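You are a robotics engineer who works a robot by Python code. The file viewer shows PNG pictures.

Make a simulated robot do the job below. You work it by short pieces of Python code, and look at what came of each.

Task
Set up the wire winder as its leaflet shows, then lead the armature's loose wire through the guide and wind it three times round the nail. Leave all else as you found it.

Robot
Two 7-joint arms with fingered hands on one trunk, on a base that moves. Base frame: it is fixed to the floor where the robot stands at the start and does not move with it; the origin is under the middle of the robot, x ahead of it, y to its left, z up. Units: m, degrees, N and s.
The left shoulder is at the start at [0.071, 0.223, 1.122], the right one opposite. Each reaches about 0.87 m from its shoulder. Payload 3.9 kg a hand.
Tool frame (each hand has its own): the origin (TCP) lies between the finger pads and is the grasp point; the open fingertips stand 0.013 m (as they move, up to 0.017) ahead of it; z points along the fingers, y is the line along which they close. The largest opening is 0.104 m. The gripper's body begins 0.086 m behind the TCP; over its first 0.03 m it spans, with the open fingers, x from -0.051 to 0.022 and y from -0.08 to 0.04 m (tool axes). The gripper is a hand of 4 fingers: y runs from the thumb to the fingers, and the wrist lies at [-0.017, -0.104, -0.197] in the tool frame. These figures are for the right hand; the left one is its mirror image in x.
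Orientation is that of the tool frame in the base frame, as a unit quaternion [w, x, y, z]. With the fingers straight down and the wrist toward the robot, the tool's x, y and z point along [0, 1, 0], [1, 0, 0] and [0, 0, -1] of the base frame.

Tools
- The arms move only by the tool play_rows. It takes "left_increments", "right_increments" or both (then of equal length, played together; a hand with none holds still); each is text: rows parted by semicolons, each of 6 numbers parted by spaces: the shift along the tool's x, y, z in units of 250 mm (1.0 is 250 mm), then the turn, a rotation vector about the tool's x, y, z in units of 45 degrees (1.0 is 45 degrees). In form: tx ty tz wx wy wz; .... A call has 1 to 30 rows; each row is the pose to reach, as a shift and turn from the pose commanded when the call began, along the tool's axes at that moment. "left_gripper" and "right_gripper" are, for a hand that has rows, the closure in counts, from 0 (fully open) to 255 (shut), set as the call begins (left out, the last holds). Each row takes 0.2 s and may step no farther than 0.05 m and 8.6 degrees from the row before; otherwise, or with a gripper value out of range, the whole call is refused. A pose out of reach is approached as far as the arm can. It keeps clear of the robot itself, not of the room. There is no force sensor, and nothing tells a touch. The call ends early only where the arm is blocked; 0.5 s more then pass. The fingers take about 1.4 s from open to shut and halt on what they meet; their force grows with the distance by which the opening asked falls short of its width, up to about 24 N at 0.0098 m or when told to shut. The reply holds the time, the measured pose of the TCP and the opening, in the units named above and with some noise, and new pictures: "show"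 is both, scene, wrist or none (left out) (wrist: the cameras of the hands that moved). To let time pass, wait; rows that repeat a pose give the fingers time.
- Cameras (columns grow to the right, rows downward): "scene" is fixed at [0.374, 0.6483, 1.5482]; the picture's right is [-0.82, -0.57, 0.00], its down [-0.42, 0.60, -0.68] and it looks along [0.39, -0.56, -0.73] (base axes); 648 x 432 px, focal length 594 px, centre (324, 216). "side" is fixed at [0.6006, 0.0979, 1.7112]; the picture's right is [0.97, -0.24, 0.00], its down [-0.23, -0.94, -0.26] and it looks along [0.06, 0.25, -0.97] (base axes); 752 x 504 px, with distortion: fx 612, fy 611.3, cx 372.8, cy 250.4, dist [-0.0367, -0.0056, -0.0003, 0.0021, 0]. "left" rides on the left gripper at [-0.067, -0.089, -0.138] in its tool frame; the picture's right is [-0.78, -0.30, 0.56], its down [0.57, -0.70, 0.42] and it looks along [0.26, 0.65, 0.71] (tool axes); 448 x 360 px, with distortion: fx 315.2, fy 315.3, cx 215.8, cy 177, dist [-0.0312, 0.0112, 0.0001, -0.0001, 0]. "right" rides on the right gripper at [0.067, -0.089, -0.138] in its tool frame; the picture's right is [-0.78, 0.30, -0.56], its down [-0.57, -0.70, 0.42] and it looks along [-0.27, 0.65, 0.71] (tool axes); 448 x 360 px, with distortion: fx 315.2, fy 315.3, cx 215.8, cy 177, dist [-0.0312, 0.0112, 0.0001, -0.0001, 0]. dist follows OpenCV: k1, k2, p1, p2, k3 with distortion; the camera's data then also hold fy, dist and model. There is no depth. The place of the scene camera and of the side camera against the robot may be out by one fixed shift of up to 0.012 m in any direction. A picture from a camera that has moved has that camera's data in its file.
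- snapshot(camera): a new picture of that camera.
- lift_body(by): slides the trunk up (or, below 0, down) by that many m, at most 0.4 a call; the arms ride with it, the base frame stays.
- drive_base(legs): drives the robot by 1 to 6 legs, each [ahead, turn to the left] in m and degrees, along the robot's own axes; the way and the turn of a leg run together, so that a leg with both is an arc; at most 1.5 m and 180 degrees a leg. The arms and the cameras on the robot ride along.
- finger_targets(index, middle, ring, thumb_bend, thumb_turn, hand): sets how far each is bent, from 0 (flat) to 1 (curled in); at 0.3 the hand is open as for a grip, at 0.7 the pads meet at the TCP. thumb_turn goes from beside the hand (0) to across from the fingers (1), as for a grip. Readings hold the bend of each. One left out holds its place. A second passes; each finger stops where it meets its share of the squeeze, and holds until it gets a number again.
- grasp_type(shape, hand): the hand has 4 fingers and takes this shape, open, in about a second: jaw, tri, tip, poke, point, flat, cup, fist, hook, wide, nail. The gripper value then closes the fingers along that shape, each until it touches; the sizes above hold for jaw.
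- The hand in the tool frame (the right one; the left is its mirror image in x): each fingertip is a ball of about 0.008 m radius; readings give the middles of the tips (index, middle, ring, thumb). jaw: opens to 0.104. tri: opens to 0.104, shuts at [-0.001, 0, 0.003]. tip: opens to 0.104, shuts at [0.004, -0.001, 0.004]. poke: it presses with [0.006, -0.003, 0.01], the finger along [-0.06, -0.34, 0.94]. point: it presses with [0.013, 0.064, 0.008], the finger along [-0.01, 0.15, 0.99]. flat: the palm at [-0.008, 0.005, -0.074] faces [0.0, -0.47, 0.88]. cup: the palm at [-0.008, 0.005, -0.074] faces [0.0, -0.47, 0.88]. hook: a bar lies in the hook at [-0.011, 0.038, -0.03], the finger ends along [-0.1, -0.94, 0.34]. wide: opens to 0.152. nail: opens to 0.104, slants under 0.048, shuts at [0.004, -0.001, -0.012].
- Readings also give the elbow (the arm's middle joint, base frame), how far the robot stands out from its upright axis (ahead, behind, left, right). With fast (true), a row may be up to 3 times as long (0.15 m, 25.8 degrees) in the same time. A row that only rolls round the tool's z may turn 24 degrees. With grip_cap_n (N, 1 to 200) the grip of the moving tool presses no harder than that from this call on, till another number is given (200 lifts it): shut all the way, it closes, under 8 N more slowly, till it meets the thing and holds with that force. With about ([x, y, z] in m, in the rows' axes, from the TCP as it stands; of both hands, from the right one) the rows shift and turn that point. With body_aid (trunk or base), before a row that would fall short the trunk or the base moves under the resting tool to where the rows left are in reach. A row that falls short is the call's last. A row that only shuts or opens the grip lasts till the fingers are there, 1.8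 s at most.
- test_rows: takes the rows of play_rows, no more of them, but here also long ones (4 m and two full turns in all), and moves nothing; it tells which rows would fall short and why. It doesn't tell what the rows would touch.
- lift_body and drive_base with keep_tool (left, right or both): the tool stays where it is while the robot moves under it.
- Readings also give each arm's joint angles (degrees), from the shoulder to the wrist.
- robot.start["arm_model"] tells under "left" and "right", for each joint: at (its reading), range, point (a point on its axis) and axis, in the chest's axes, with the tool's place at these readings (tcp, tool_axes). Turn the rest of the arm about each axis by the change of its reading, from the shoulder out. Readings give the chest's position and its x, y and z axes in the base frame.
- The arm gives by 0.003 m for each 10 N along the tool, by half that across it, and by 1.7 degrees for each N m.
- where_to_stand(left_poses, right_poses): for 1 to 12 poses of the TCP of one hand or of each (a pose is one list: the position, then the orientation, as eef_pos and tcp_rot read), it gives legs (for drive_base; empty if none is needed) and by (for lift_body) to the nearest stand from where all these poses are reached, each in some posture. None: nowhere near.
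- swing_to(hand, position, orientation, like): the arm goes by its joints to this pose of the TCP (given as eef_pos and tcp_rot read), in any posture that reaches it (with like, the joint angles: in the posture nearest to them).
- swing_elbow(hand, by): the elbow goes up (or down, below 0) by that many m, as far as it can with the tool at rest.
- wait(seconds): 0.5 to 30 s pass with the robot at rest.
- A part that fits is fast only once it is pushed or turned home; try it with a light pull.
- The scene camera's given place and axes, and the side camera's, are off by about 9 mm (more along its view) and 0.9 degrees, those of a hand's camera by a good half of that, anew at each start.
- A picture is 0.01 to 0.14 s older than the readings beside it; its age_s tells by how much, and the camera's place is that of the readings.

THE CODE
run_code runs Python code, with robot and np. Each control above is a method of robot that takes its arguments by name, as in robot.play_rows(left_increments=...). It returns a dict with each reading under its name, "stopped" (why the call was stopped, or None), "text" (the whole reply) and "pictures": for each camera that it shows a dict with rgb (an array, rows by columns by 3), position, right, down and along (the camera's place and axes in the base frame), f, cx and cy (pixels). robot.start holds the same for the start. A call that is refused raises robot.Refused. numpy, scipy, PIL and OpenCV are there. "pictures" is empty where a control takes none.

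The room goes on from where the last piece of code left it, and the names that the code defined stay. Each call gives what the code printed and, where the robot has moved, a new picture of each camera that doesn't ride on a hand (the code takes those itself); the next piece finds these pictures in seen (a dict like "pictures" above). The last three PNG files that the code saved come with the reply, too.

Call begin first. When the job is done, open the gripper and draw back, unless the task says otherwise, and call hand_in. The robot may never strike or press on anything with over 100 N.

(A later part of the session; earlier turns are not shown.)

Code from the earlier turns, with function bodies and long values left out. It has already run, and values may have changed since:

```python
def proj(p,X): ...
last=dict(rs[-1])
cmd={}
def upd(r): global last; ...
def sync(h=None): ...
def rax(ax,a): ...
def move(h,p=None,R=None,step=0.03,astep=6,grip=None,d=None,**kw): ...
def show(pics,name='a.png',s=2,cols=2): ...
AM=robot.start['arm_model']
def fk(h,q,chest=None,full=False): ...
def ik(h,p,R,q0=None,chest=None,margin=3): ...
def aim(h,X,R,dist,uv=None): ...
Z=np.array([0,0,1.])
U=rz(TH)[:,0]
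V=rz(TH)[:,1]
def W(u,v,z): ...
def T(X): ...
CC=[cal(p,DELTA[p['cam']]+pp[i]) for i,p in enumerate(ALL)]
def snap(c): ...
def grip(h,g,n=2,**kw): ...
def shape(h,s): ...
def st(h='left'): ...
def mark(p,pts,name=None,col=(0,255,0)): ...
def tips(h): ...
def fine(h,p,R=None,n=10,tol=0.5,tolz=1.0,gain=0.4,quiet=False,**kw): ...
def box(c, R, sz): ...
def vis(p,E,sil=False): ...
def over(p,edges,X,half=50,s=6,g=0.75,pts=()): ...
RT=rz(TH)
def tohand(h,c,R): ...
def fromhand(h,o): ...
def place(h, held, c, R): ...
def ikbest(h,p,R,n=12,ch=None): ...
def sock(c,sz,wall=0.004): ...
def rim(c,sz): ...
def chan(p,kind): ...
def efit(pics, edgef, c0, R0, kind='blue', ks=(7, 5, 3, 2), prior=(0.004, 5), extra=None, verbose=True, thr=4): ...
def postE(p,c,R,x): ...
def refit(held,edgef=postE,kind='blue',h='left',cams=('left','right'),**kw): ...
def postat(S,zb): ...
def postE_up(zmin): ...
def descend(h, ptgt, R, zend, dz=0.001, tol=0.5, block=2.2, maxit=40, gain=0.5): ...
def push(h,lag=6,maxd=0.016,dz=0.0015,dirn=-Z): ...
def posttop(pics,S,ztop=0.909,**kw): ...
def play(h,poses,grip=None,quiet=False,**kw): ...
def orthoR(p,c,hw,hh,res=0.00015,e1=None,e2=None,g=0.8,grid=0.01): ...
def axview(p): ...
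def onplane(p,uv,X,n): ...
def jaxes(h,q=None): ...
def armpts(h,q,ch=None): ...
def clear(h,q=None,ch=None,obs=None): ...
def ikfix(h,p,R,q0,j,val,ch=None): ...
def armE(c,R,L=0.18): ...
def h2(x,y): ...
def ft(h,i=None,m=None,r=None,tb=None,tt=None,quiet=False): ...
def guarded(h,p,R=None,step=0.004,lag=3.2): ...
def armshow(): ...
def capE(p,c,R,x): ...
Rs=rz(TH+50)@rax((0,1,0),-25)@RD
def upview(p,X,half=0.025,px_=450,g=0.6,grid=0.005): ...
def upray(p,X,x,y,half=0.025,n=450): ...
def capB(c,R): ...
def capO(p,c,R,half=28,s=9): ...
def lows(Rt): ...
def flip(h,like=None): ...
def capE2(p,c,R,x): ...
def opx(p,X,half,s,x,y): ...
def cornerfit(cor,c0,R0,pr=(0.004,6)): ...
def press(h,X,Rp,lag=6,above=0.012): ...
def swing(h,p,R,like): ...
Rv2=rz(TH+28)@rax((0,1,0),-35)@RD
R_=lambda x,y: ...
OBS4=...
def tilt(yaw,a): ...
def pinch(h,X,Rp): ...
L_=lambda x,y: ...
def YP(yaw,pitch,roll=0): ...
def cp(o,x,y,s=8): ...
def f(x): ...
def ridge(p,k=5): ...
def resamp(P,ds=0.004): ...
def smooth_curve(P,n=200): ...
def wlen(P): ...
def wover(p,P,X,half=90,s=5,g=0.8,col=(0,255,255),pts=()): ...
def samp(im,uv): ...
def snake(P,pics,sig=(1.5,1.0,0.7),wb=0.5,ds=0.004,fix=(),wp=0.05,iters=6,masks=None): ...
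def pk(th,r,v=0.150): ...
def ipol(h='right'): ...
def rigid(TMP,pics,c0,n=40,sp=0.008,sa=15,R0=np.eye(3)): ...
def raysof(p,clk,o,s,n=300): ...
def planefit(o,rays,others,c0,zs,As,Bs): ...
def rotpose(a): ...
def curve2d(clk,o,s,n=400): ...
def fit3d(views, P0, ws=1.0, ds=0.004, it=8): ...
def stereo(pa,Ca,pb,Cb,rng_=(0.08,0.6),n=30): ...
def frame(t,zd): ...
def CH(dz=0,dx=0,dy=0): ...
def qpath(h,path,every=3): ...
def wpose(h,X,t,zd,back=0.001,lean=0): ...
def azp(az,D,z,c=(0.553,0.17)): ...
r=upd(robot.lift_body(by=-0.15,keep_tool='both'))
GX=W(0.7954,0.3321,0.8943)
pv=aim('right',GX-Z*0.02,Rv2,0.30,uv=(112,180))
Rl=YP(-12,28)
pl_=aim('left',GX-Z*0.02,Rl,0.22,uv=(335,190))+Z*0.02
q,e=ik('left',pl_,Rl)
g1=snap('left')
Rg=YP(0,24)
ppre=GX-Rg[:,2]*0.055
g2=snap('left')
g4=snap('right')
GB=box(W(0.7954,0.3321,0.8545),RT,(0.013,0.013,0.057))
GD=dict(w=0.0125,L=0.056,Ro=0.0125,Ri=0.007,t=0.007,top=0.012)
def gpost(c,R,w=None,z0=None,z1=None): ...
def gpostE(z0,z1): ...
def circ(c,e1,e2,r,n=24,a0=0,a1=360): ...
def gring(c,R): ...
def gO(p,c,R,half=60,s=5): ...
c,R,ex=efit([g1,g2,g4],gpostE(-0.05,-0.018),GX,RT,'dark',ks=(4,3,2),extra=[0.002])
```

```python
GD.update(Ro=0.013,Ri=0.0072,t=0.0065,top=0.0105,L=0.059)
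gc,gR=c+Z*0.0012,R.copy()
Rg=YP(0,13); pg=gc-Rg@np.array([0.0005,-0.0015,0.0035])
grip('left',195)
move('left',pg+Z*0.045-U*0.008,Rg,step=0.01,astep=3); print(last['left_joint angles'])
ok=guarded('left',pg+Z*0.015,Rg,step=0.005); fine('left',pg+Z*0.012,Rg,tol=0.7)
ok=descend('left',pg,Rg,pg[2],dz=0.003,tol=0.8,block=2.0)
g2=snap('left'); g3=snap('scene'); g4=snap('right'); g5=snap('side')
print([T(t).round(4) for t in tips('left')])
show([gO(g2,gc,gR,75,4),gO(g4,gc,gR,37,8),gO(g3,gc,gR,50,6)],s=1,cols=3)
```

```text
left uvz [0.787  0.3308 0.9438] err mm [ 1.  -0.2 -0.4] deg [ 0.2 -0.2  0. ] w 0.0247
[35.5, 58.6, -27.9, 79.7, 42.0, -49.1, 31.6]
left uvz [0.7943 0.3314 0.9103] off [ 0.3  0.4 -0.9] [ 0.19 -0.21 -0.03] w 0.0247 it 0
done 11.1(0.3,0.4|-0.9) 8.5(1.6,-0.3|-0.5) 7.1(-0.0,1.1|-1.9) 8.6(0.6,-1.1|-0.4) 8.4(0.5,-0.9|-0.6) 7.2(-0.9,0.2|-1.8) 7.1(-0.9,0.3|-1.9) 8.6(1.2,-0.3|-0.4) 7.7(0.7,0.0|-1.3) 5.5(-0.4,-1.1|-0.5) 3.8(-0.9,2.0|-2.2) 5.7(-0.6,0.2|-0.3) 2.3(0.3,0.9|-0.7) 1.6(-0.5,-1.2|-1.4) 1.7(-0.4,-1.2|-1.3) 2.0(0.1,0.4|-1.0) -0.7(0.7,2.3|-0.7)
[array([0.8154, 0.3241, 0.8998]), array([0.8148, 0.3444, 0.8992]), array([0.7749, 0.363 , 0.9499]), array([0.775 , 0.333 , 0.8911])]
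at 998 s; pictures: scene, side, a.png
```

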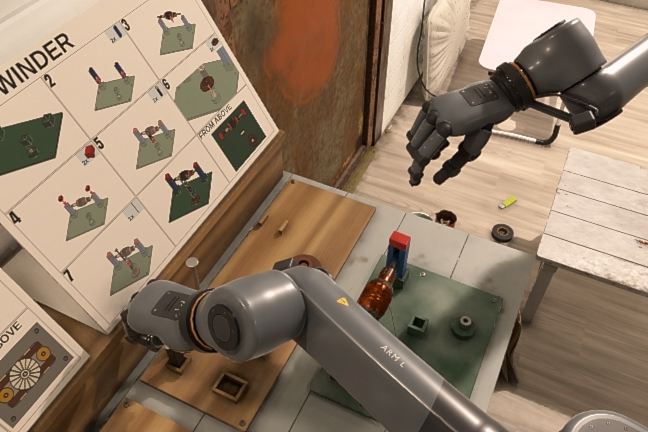

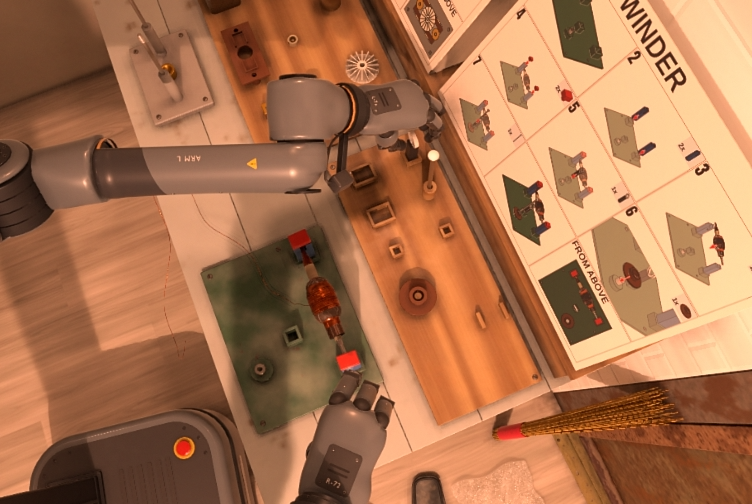

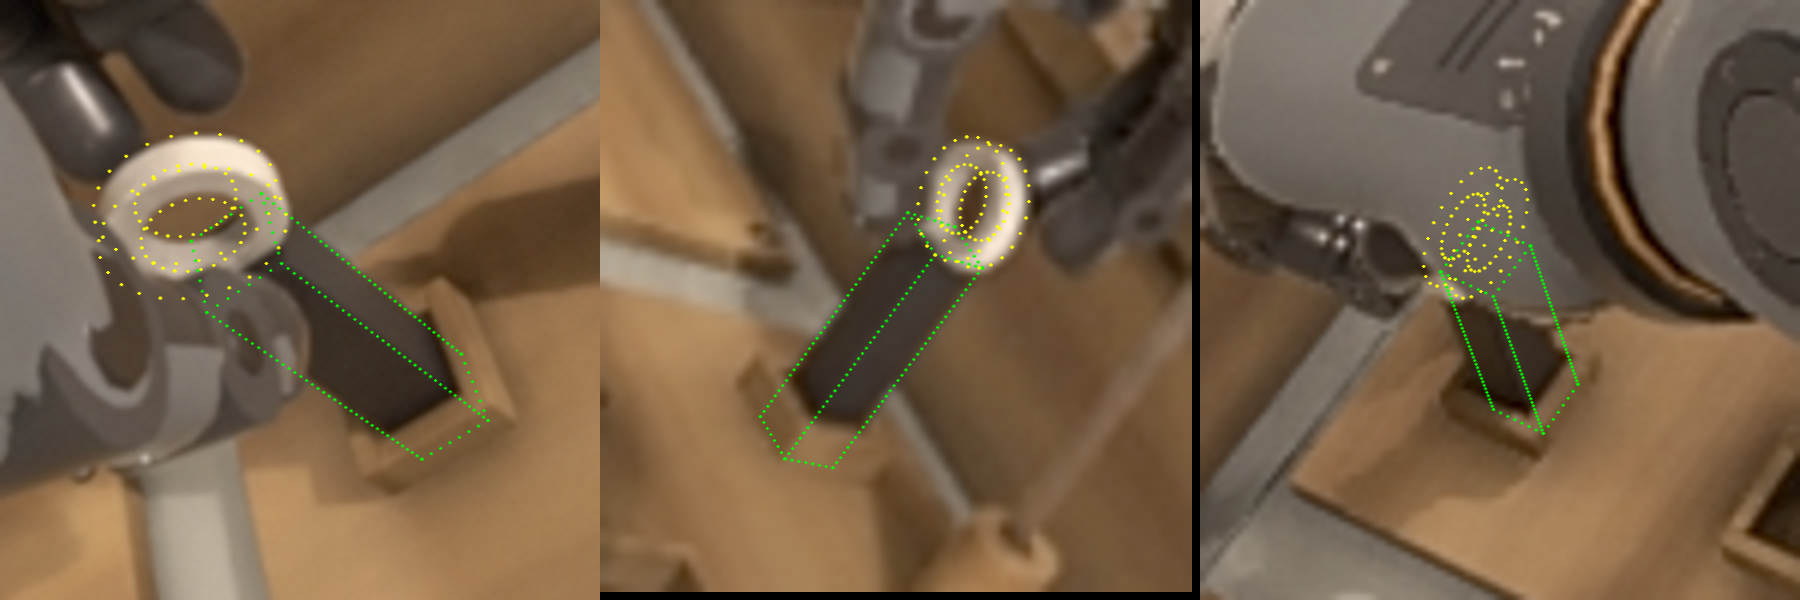

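```python
fine('left',pg-V*0.0006,Rg,tol=0.6)
print(grip('left',220,grip_cap_n=4)[0]); print(grip('left',255,n=3,grip_cap_n=4)); print(grip('left',255,n=3,grip_cap_n=10))
g2=snap('left'); g3=snap('scene'); g4=snap('right')
c,R,_=efit([g2,g4,g3],gpostE(-0.05,-0.02),gc,gR,'dark',ks=(6,4,3,2))
show([gO(g2,c,R,75,4),gO(g4,c,R,37,8),gO(g3,c,R,50,6)],s=1,cols=3)
```

```text
left uvz [0.7945 0.3302 0.8987] off [ 0.5 -0.2 -0.5] [ 0.17 -0.2   0.13] w 0.0247 it 4
0.0159
(0.0, array([[-0.0069,  0.0061,  0.004 ],
       [ 0.0107,  0.0039,  0.0043],
       [ 0.0302, -0.0069, -0.0587],
       [-0.0003, -0.0102,  0.0025]]))
(0.0, array([[-0.0072,  0.0064,  0.0045],
       [ 0.0112,  0.0036,  0.0039],
       [ 0.0301, -0.0047, -0.0639],
       [ 0.0002, -0.0095,  0.0034]]))
fit n 59 med px 0.11 out 0.02 d [-0.7 -0.3 -0. ] tilt uvz [-0.4 -1.8  4.3] extra []
at 1004 s; pictures: scene, side, a.png
```

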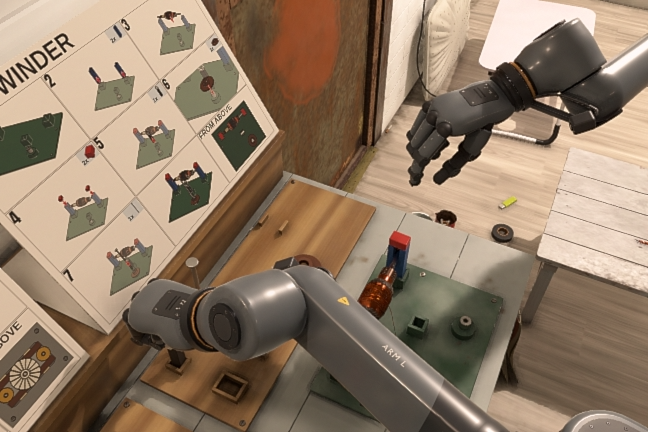

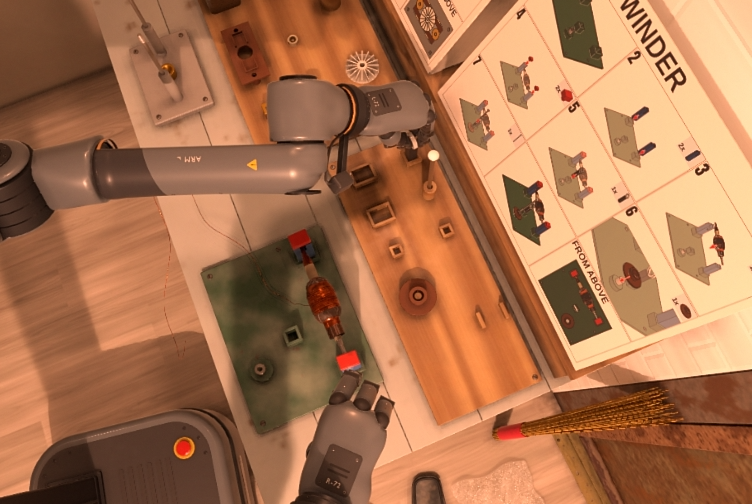

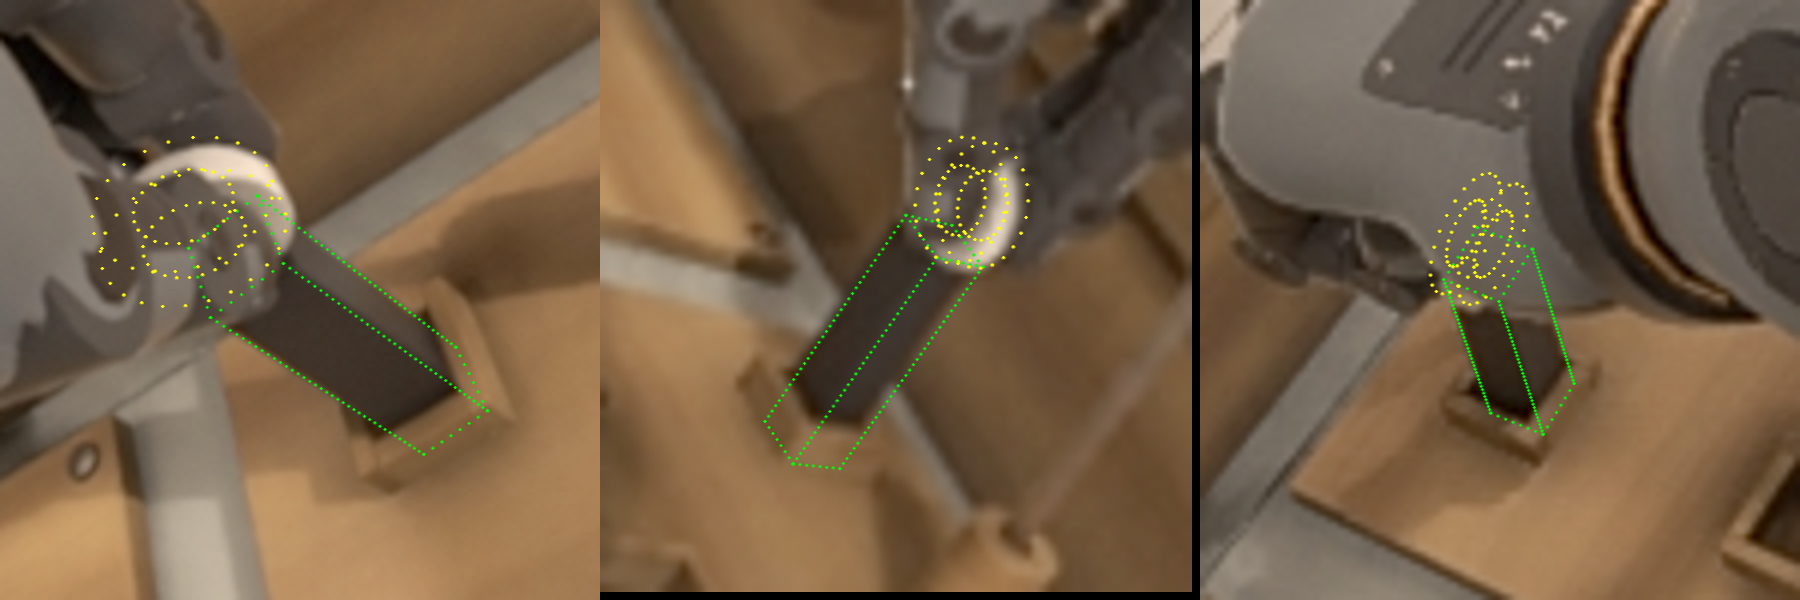

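```python
heldG=tohand('left',c,R)
move('left',d=Z*0.008,step=0.002); move('left',d=Z*0.022,step=0.004); move('left',d=Z*0.03-U*0.02,step=0.01)
g2=snap('left'); g3=snap('scene'); g4=snap('right'); c,R=fromhand('left',heldG); print(np.array(last['left_fingertips'])[[0,1,3]])
show([gO(g2,c,R,75,4),gO(g4,c,R,37,8),gO(g3,c,R,50,6)],s=1,cols=3)
```

```text
left uvz [0.7951 0.3317 0.9073] err mm [ 1.8  1.5 -0.5] deg [ 0.1 -0.2  0.3] w 0.0
left uvz [0.795  0.3315 0.9295] err mm [ 1.7  1.3 -0.3] deg [ 0.1 -0.2  0.3] w 0.0
left uvz [0.7742 0.3311 0.96  ] err mm [0.9 0.9 0.2] deg [ 0.2 -0.1  0.2] w 0.0
[[-0.0072  0.0064  0.0045]
 [ 0.0112  0.0036  0.0039]
 [ 0.0002 -0.0095  0.0034]]
at 1008 s; pictures: scene, side, a.png
```

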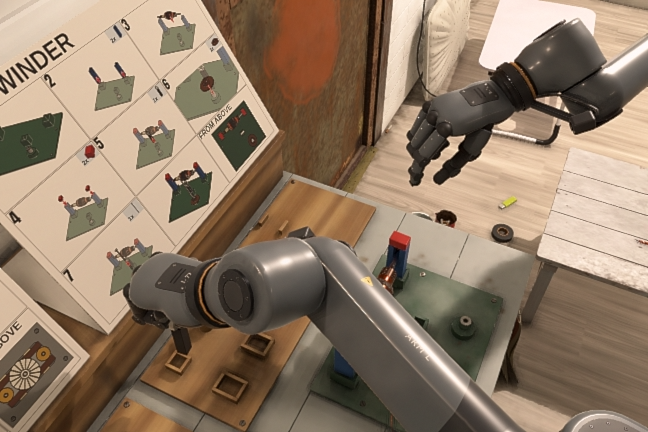

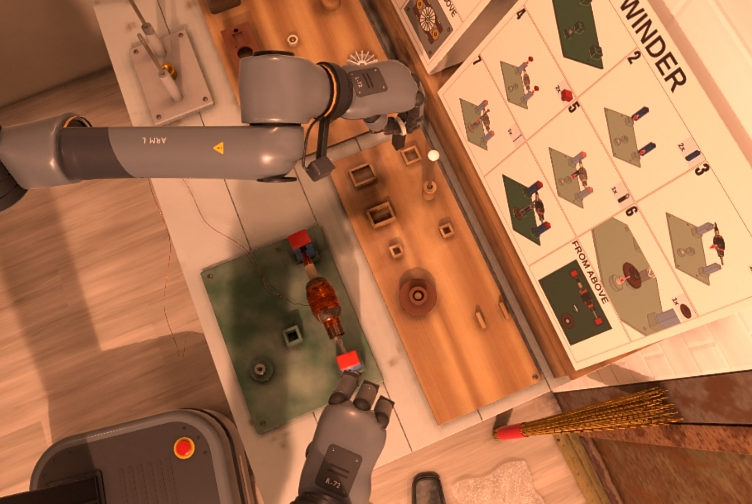

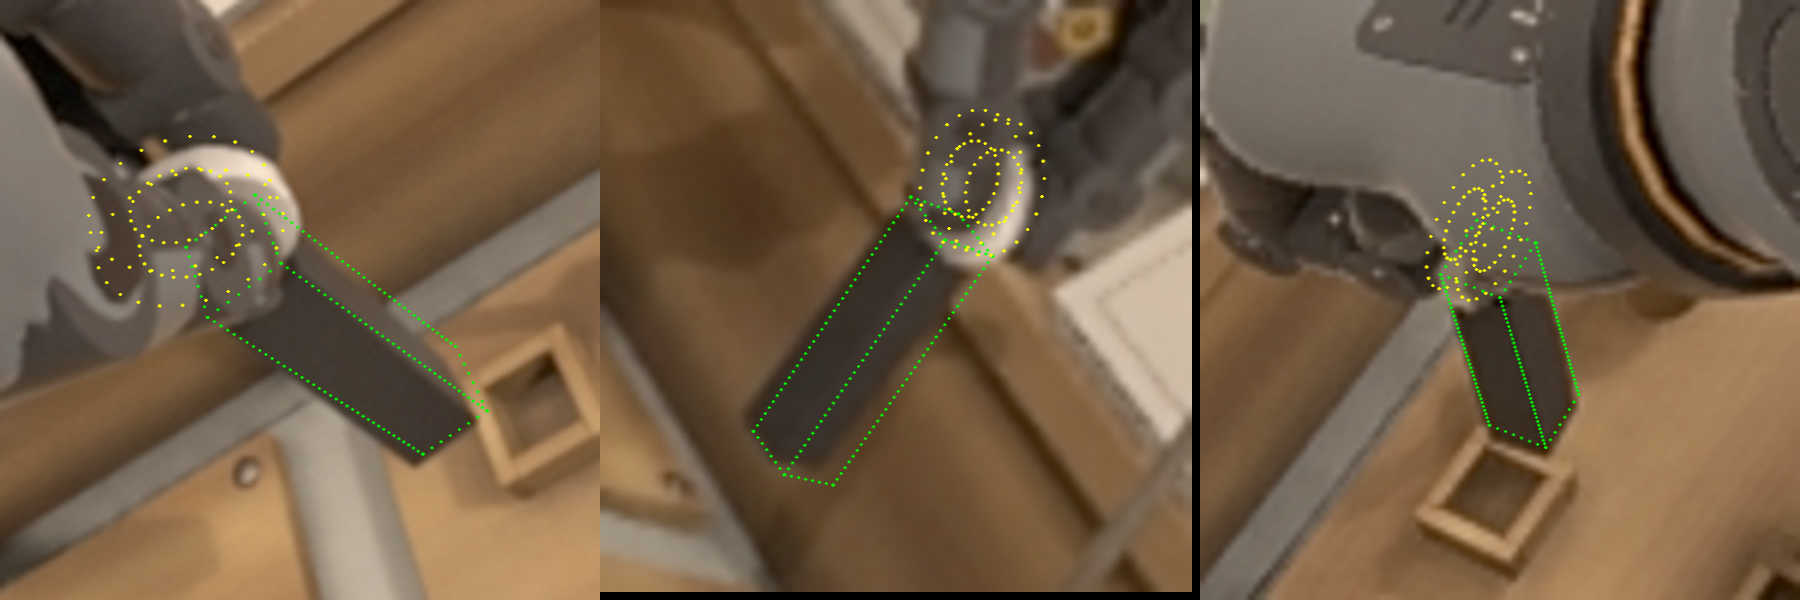

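```python
move('left',W(0.70,0.31,0.98),step=0.02)
r=upd(robot.lift_body(by=0.07)); sync(); print(T(cmd['left'][0]),T(cmd['right'][0]))
SG=W(0.5302,0.1436,0.8454) if not isinstance(globals().get('SG'),dict) else None
print(type(globals().get('SG')))
SGc=W(0.5302,0.1436,0.8454); HG=GD['top']+GD['L']
pv=aim('right',SGc+Z*0.02,Rv2,0.28,uv=(112,190)); print(T(pv))
move('right',W(0.50,0.0,1.0),Rv2); move('right',pv-V*0.01,Rv2)
ph,Rh=place('left',heldG,SGc+Z*(HG+0.03),RT)
move('left',W(0.53,0.17,1.03),Rh,step=0.02); print(last['left_joint angles'])
move('left',ph+Z*0.04,Rh,step=0.015); fine('left',ph,Rh,step=0.012,tol=0.8); print(last['left_joint angles'])
g2=snap('left'); g3=snap('scene'); g4=snap('right'); c,R=fromhand('left',heldG)
c,R,_=efit([g2,g4],gpostE(-0.066,-0.02),c,R,'dark',ks=(7,5,3,2)); heldG=tohand('left',c,R)
show([gO(g2,c,R,75,4),gO(g4,c,R,60,5),gO(g3,c,R,50,6)],s=1,cols=3)
```

```text
left uvz [0.701  0.3102 0.9795] err mm [ 1.   0.2 -0.5] deg [ 0.1 -0.2  0.3] w 0.0
[0.7012 0.3098 1.0487] [0.5812 0.0212 1.066 ]
<class 'NoneType'>
[0.4704 0.0452 0.9239]
right uvz [ 0.4999 -0.0004  1.0015] err mm [-0.1 -0.4  1.5] deg [-0.  -0.2 -0.2] w 0.0286
right uvz [0.4717 0.0353 0.9252] err mm [1.3 0.  1.3] deg [ 0.2 -0.2 -0.2] w 0.0286
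left uvz [0.5277 0.1712 1.0313] err mm [-2.3  1.2  1.3] deg [-0.3  0.3 -0.1] w 0.0
[3.0, 69.0, -20.3, 142.1, 21.3, -72.7, 64.0]
left uvz [0.5304 0.1443 0.9888] err mm [-1.9  1.9  0.7] deg [-0.2  0.3 -0.1] w 0.0
left uvz [0.5318 0.1418 0.9482] off [-0.4 -0.6  0.1] [ 0.07 -0.17 -0.1 ] w 0.0 it 3
[4.8, 60.5, -36.2, 133.2, 4.1, -68.0, 67.9]
fit n 113 med px 0.13 out 0.04 d [-6.1 -2.7  0.1] tilt uvz [3.3 4.7 5.1] extra []
at 1021 s; pictures: scene, side, a.png
```

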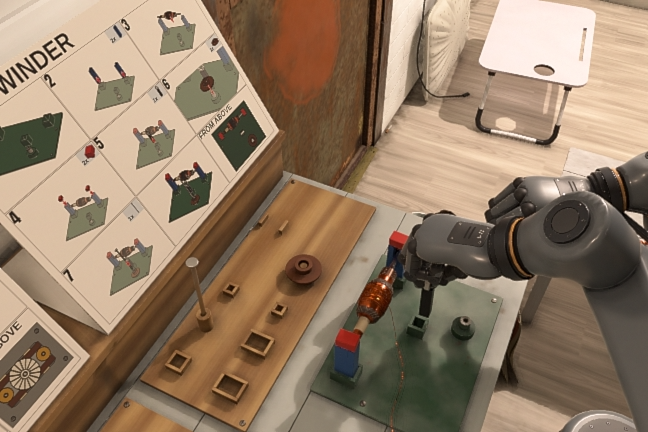

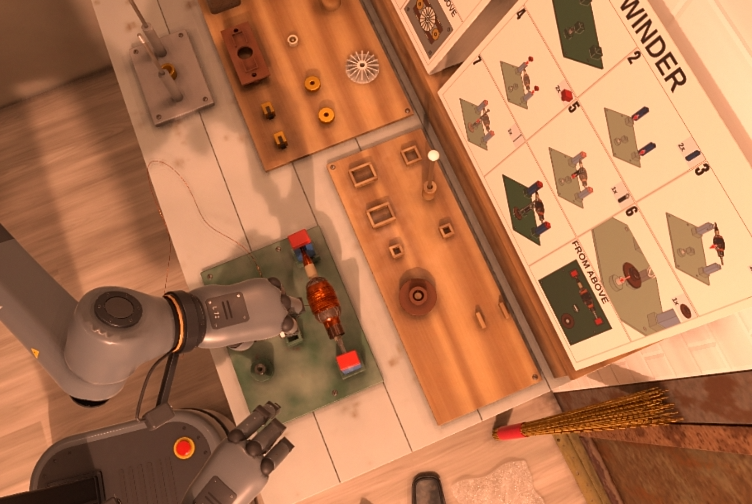

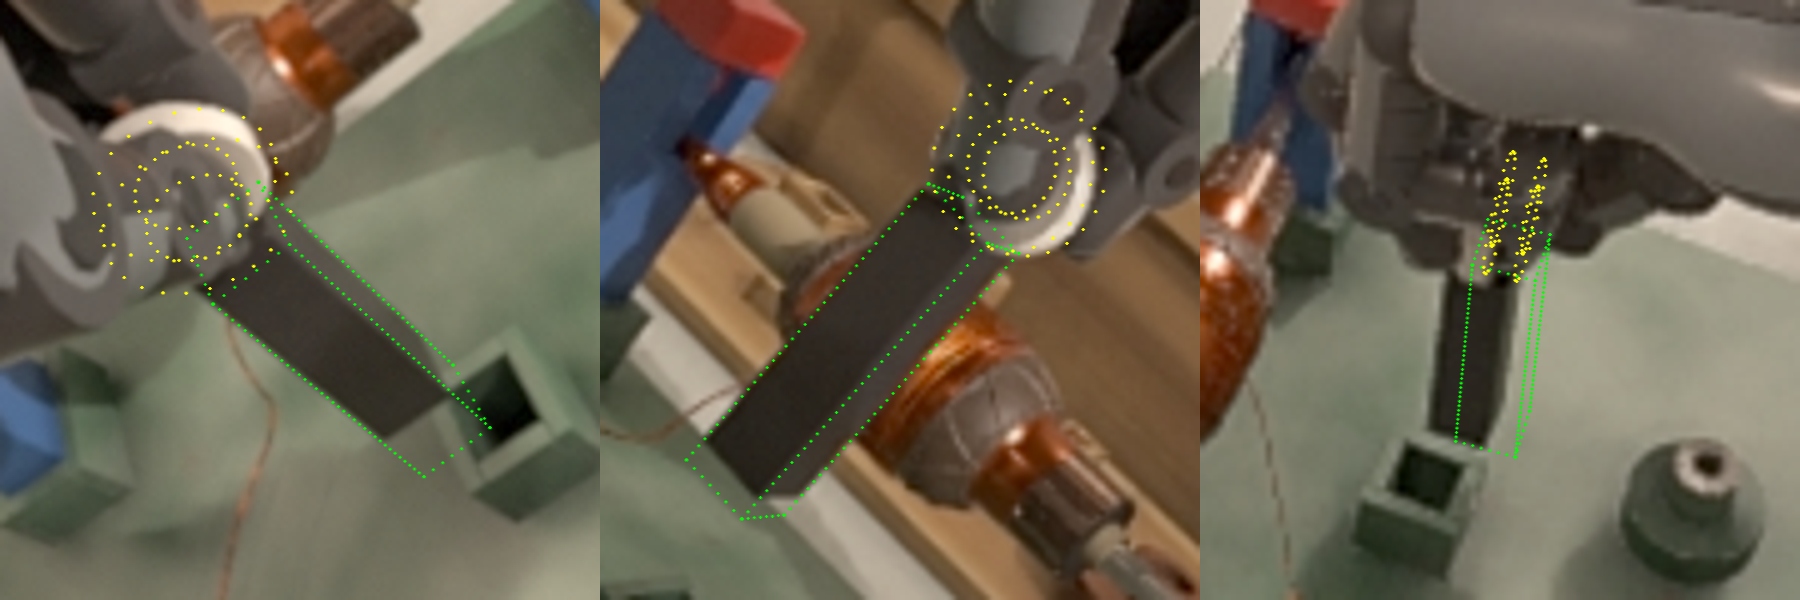

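```python
def gE(p,c,R,x):
    z1=-0.022; out=[]
    for a,b in vis(p,gpost(c,R,None,None,z1),True):
        if (a-c)@R[:,2]>z1-1e-4 and (b-c)@R[:,2]>z1-1e-4: continue
        out.append((a,b))
    return out
c0=SGc+Z*(HG+0.03)+V*0.001; R0=rax(U,3)@RT
c,R,_=efit([g2,g4,g3],gE,c0,R0,'dark',ks=(7,5,3,2)); c,R,_=efit([g2,g4,g3],gE,c,R,'dark',ks=(3,2)); heldG=tohand('left',c,R)
print('bottom',T(c-R[:,2]*HG))
show([gO(g2,c,R,75,4),gO(g4,c,R,60,5),gO(g3,c,R,50,6)],s=1,cols=3)
```

```text
fit n 180 med px 0.3 out 0.08 d [-3.  -2.8  2. ] tilt uvz [4.1 2.5 0.4] extra []
fit n 180 med px 0.3 out 0.08 d [-0. -0.  0.] tilt uvz [4.1 2.5 0.4] extra []
bottom [0.5242 0.1467 0.8776]
at 1021 s; pictures: a.png
```

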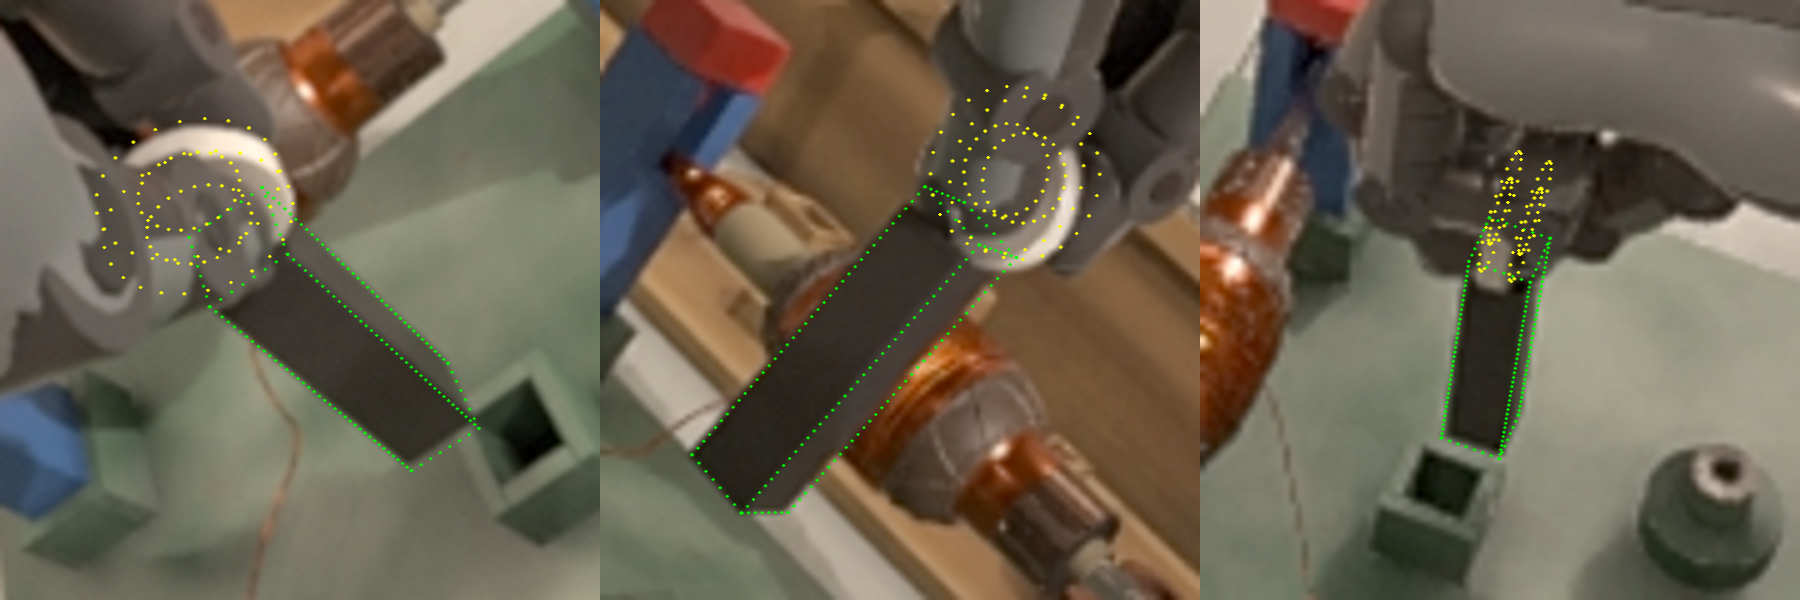

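```python
Rs=YP(70,30); pv=aim('right',SGc+Z*0.02,Rs,0.27,uv=(105,200)); print(T(pv)); q,e=ik('right',pv,Rs); print(q.round(0),e,clear('right',q,obs=OBS4))
move('right',W(0.49,0.0,0.95),Rs); move('right',pv*1+Z*0.012-V*0.012,Rs,step=0.015)
ph,Rh=place('left',heldG,SGc+Z*(HG+0.014),RT); fine('left',ph,Rh,step=0.008,astep=2,tol=0.6)
def gfit(ks=(5,3,2)):
    global heldG
    P=[snap('left'),snap('right'),snap('scene')]; c,R=fromhand('left',heldG); c,R,_=efit(P,gE,c,R,'dark',ks=ks); heldG=tohand('left',c,R); print('bottom',T(c-R[:,2]*HG))
    SB=[(SGc+U*a*0.00735+V*b*0.00735,SGc+U*c_*0.00735+V*d*0.00735) for (a,b),(c_,d) in zip([(1,1),(1,-1),(-1,-1),(-1,1)],[(1,-1),(-1,-1),(-1,1),(1,1)])]
    show([over(p,[vis(p,gpost(c,R)),SB],SGc+Z*0.012,half=h_,s=600//(2*h_)) for p,h_ in zip(P,(50,37,30))],s=1,cols=3); return c,R,P
c,R,P=gfit()
```

```text
[0.5583 0.0484 0.9355]
Traceback (most recent call last):
  File "code186", line 1, in <module>
    Rs=YP(70,30); pv=aim('right',SGc+Z*0.02,Rs,0.27,uv=(105,200)); print(T(pv)); q,e=ik('right',pv,Rs); print(q.round(0),e,clear('right',q,obs=OBS4))
                                                                                                                           ~~~~~^^^^^^^^^^^^^^^^^^^^
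  File "code50", line 15, in clear
    for c,r in armpts(h,q,ch):
               ~~~~~~^^^^^^^^
  File "code50", line 3, in armpts
    p,R,J=fk(h,q,ch,full=True); a=jaxes(h,q); w=J[5]; s=SG[h]; out=[]
                                                        ~~^^^
TypeError: 'NoneType' object is not subscriptable
at 1021 s; pictures: none, as the robot has not moved
```

```python
ch0=(np.array([0.0001,0.0006,1.1565]),np.eye(3))
for s_ in (1,-1):
    SG={'left':s_,'right':s_}
    print(s_,round(clear('left',[21.4,44.7,30.0,85.8,94.3,-96.6,-53.2],ch0,OBS4),4),'want .0644;',round(clear('left',[16,36,41,88,96,-95,-57],ch0,OBS4),4),'want .005;',round(clear('right',[69,13,-58,65,115,-48,-58],ch0,OBS4),4),'want .0736;',round(clear('right',[57,23,-66,110,12,-56,15],ch0,OBS4),4),'want .176')
print(AM['left']['axis'][5],AM['right']['axis'][5],AM['left']['point'][4],AM['left']['point'][5],AM['right']['point'][4],AM['right']['point'][5])
```

```text
1 0.0618 want .0644; 0.0009 want .005; 0.0687 want .0736; 0.1761 want .176
-1 0.0209 want .0644; -0.0376 want .005; 0.0687 want .0736; 0.1761 want .176
[-0.229, -0.958, -0.1727] [-0.7291, 0.4079, -0.5496] [0.1773, 0.4606, -0.0708] [0.3121, 0.4569, 0.1275] [0.389, -0.2653, 0.1413] [0.4003, -0.0305, 0.1886]
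at 1021 s; pictures: none, as the robot has not moved
```

```python
q=[54.2,8.5,-86.6,76.1,3.1,-32.2,25.3]; ch1=(np.array([0,0,1.2692]),np.eye(3))
p_,R_,J=fk('right',q,ch1,full=True); a=jaxes('right',q)
for s_ in (1,-1): print(s_,proj(g3,J[5]+s_*a[5]*0.10).round(0),T(J[5]+s_*a[5]*0.10))
print('wrist',proj(g3,J[5]).round(0))
q=last['left_joint angles']; p_,R_,J=fk('left',q,full=True); a=jaxes('left',q)
for s_ in (1,-1): print('L',s_,proj(snap('side'),J[5]+s_*a[5]*0.10).round(0))
```

```text
1 [498. 157.] [0.4943 0.0726 1.1037]
-1 [579. 272.] [0.3641 0.0578 0.9525]
wrist [541. 218.]
L 1 [ 89. 392.]
L -1 [135. 260.]
at 1021 s; pictures: none, as the robot has not moved
```

```python
SG={'left':1,'right':-1}
print(clear('right',[63,14,-81,91,16,-43,19],ch0,OBS4))
Rs=YP(55,35); pv=aim('right',SGc+Z*0.02,Rs,0.31,uv=(110,200)); print(T(pv)); q,e=ik('right',pv,Rs); print(q.round(0),e,clear('right',q,obs=OBS4))
move('right',pv+Z*0.01,Rs,step=0.015)
ph,Rh=place('left',heldG,SGc+Z*(HG+0.014),RT); fine('left',ph,Rh,step=0.008,astep=2,tol=0.6)
def gfit(ks=(5,3,2)):
    global heldG
    P=[snap('left'),snap('right'),snap('scene')]; c,R=fromhand('left',heldG); c,R,_=efit(P,gE,c,R,'dark',ks=ks); heldG=tohand('left',c,R); print('bottom',T(c-R[:,2]*HG))
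    SB=[(SGc+U*a*0.00735+V*b*0.00735,SGc+U*c_*0.00735+V*d*0.00735) for (a,b),(c_,d) in zip([(1,1),(1,-1),(-1,-1),(-1,1)],[(1,-1),(-1,-1),(-1,1),(1,1)])]
    show([over(p,[vis(p,gpost(c,R)),SB],SGc+Z*0.012,half=h_,s=600//(2*h_)) for p,h_ in zip(P,(50,37,30))],s=1,cols=3); return c,R,P
c,R,P=gfit()
```

```text
0.07834102620447811
[0.5044 0.0126 0.9445]
[ 38.  47. -72. 109.  -6.  -7.  59.] 0.00881088471912757 0.15342207326723706
right uvz [0.5045 0.012  0.9556] err mm [ 0.1 -0.6  1.1] deg [ 0.  -0.1 -0.3] w 0.0286
left uvz [0.5345 0.1434 0.9298] off [-0.3 -0.3 -0.6] [-0.    0.05  0.02] w 0.0 it 2
fit n 157 med px 0.09 out 0.03 d [1.2 0.1 0.5] tilt uvz [0.  1.3 0.3] extra []
bottom [0.5295 0.1435 0.8593]
at 1025 s; pictures: scene, side, a.png
```

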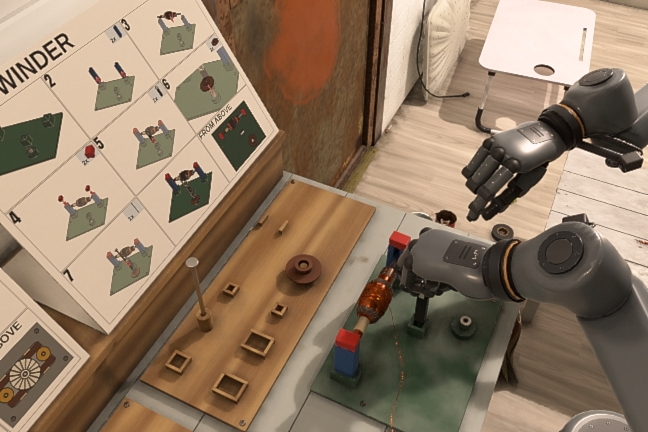

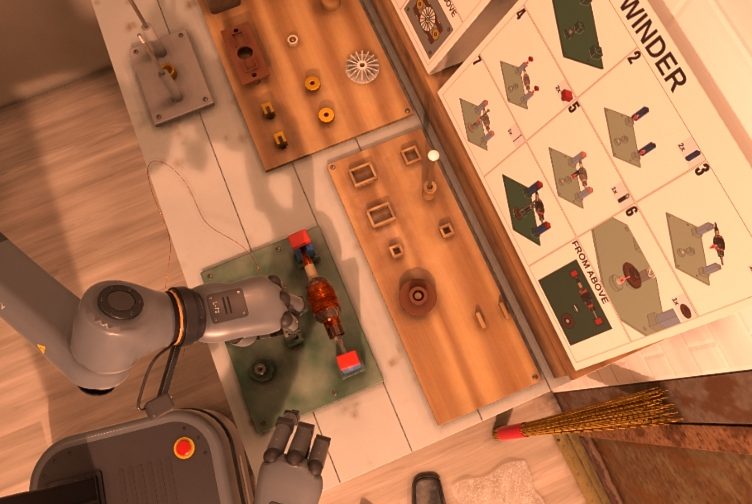

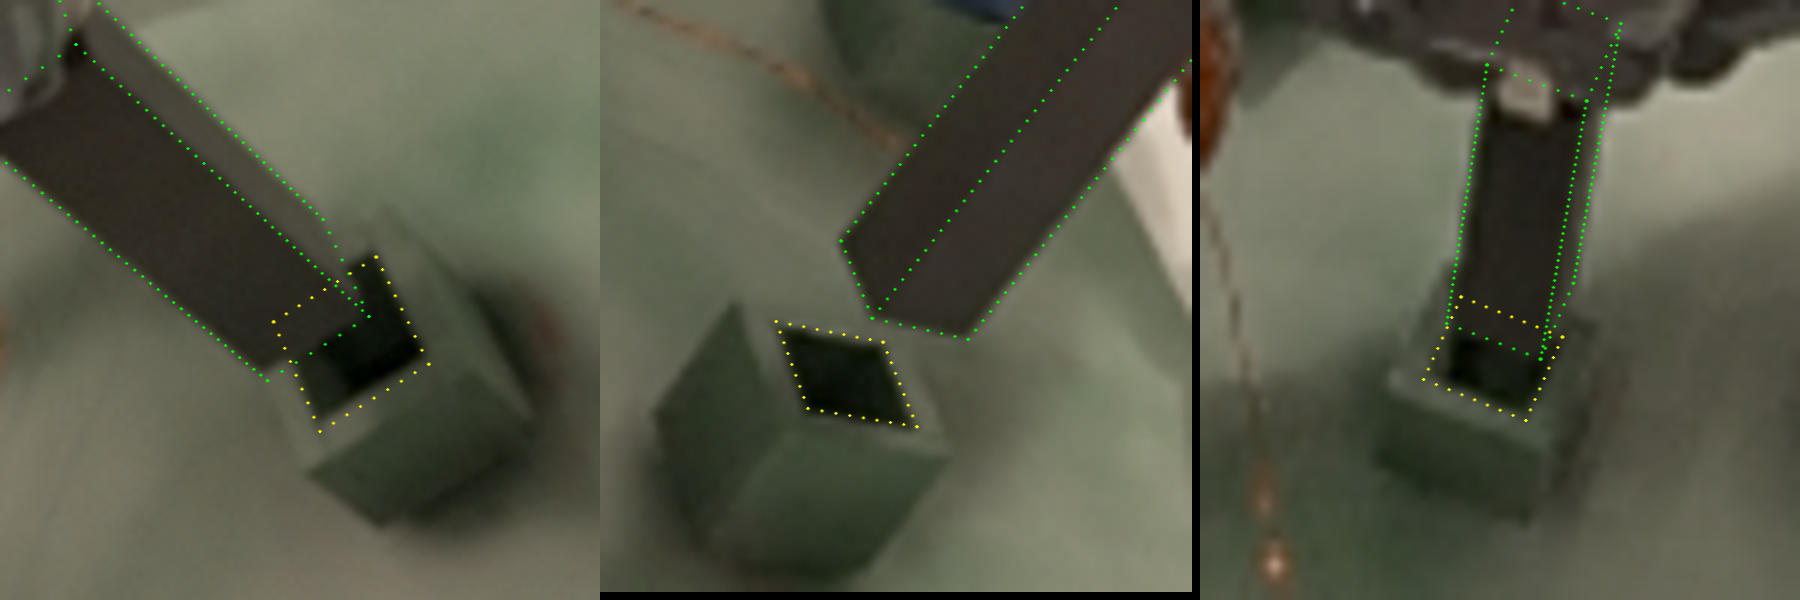

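```python
ph,Rh=place('left',heldG,SGc+Z*(HG+0.003),RT); fine('left',ph,Rh,step=0.004,astep=2,tol=0.4)
ok=descend('left',ph,Rh,ph[2]-0.009,dz=0.001,tol=0.45,block=1.6)
c,R,P=gfit(); st('left')
```

```text
left uvz [0.5339 0.1433 0.918 ] off [ 0.3 -0.2 -1. ] [ 0.11 -0.   -0.12] w 0.0 it 9
blocked 8.0(0.3,-0.2|0.5) 7.5(0.5,0.1|1.0) 7.8(0.7,0.1|1.3) 7.7(0.0,-0.2|1.2) 5.7(-1.0,-0.3|0.2) 5.7(-1.0,-0.3|0.2) 7.7(0.1,0.1|2.2)
fit n 176 med px 0.1 out 0.08 d [ 1.2  1.  -3.6] tilt uvz [-0.7  1.3 -1.1] extra []
bottom [0.5299 0.1439 0.8435]
left uvz [0.5336 0.1437 0.9177] err [-1.73  0.99  2.17] [ 0.02 -0.07 -0.13] w 0.0 tips [[-6.8, 5.4, 3.2], [11.4, 4.1, 4.1], [0.1, -8.7, 3.5]]
at 1033 s; pictures: scene, side, a.png
```

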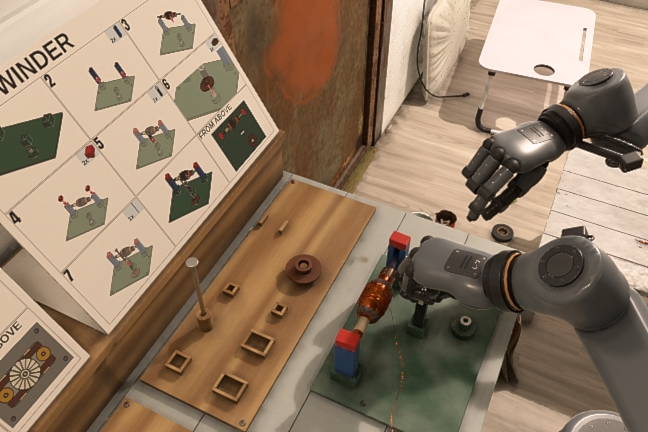

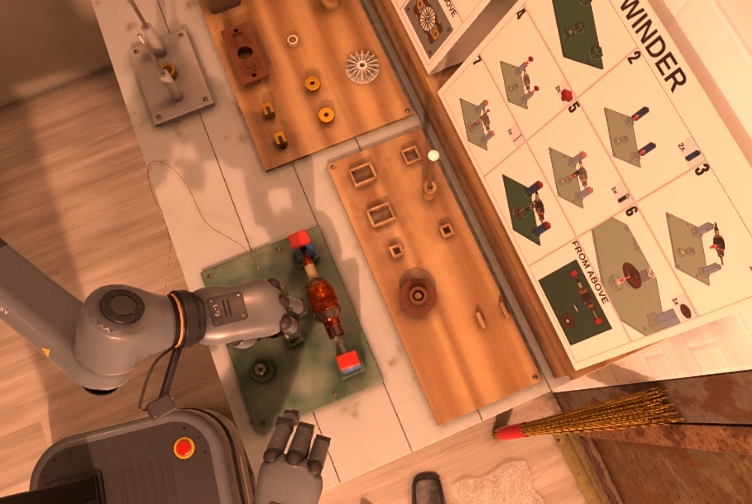

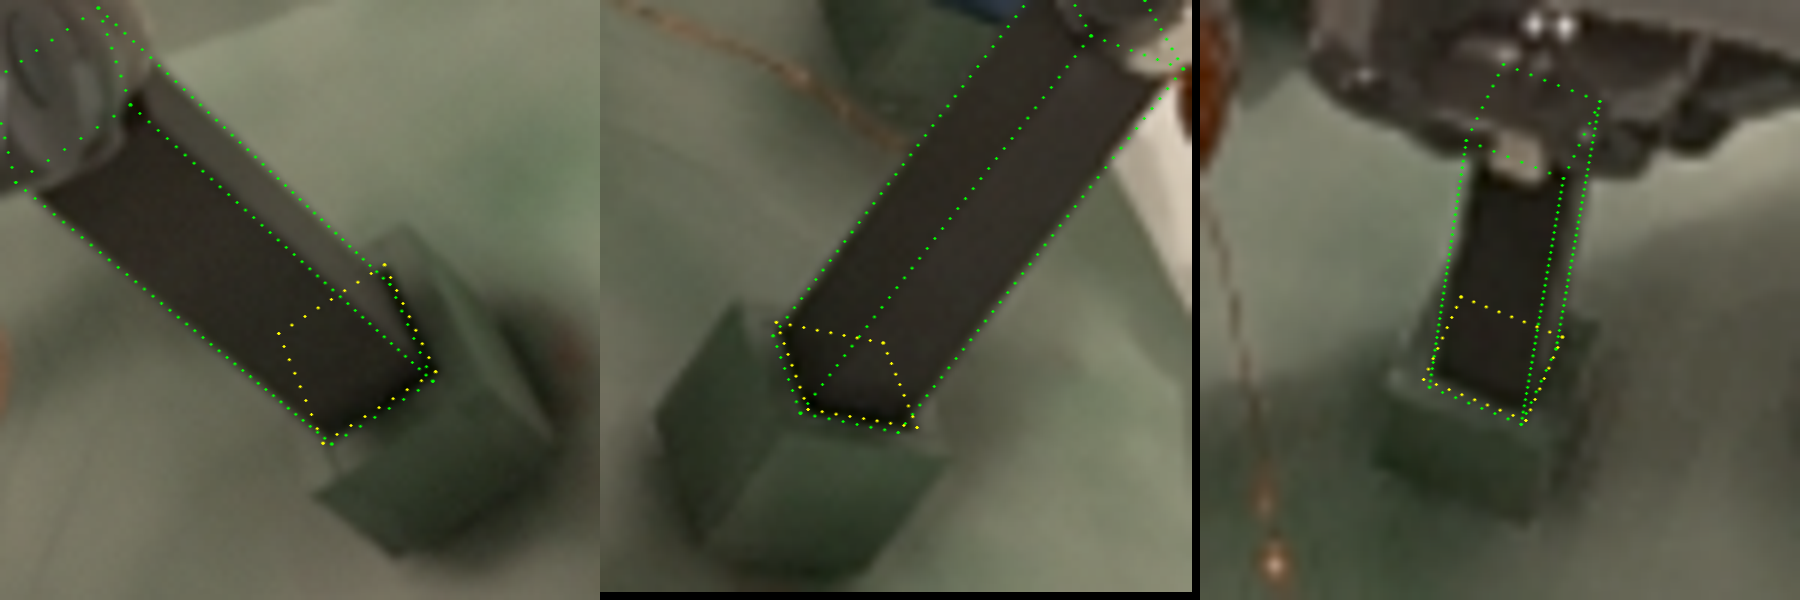

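```python
push('left',lag=4.0,maxd=0.012,dz=0.001)
st('left'); P=[snap('left'),snap('right'),snap('scene')]
show([over(p,[],SGc+Z*0.025,half=h_,s=600//(2*h_)) for p,h_ in zip(P,(75,60,37))],s=1,cols=3)
```

```text
moved|lag 2.9|0.3 2.6|1.6 4.7|0.5 4.8|1.4 7.4|-0.2 7.0|1.2 7.1|2.1 9.3|0.9 9.8|1.4 10.0|2.2 12.5|0.7 12.1|2.1
left uvz [0.5332 0.1432 0.9056] err [-2.19  0.55  2.07] [-0.06  0.03 -0.07] w 0.0 tips [[-6.8, 5.4, 3.2], [11.4, 4.1, 4.1], [0.1, -8.7, 3.5]]
at 1038 s; pictures: scene, side, a.png
```

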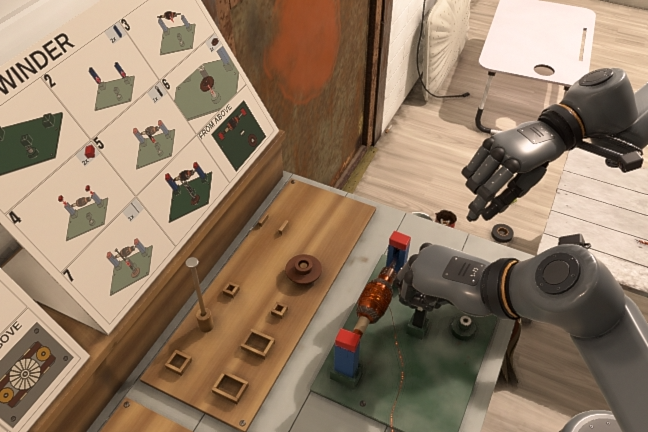

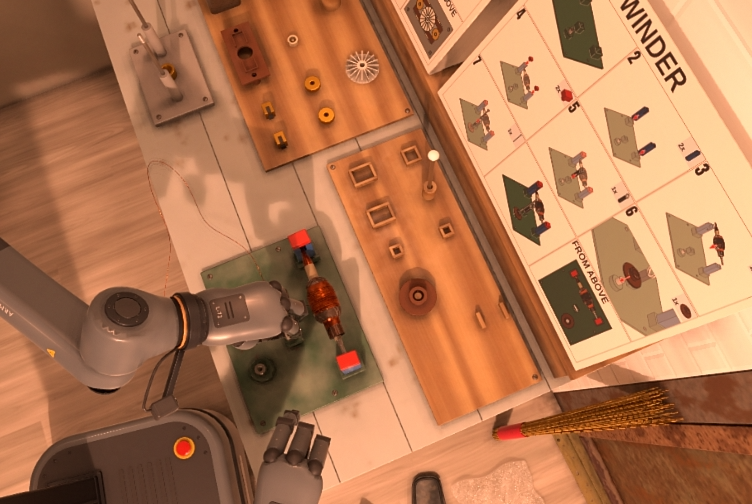

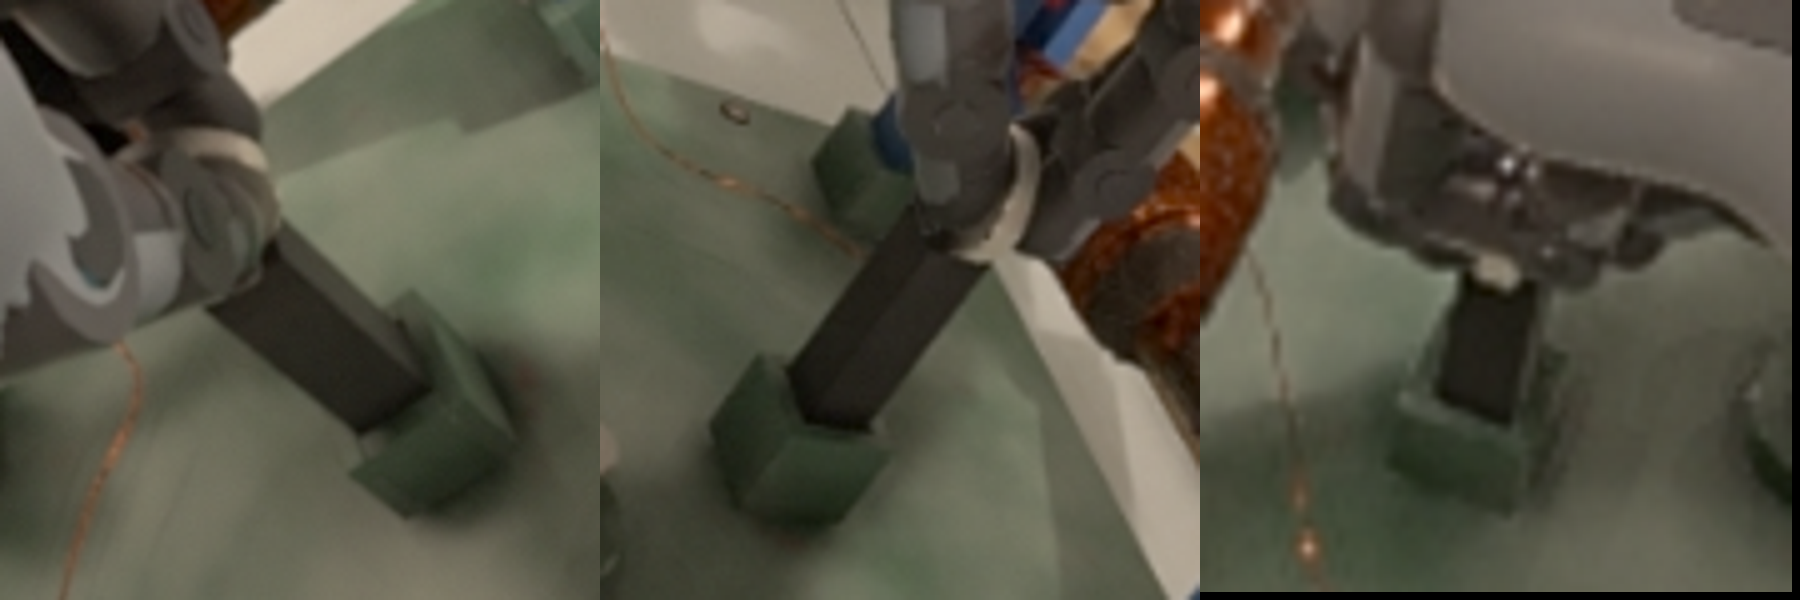

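```python
push('left',lag=4.5,maxd=0.018,dz=0.001); st('left')
```

```text
moved|lag 2.0|1.1 2.3|1.8 3.0|2.1 5.1|1.0 5.4|1.7 7.6|0.5 8.1|1.0 8.2|1.9 8.6|2.5 9.1|3.0 9.2|3.9 9.4|4.7
left uvz [0.5344 0.1446 0.8962] err [-0.99  1.89  4.67] [ 0.   -0.23 -0.13] w 0.0 tips [[-6.6, 5.7, 3.7], [10.4, 3.8, 5.4], [0.2, -8.1, 2.0]]
at 1044 s; pictures: scene, side
```

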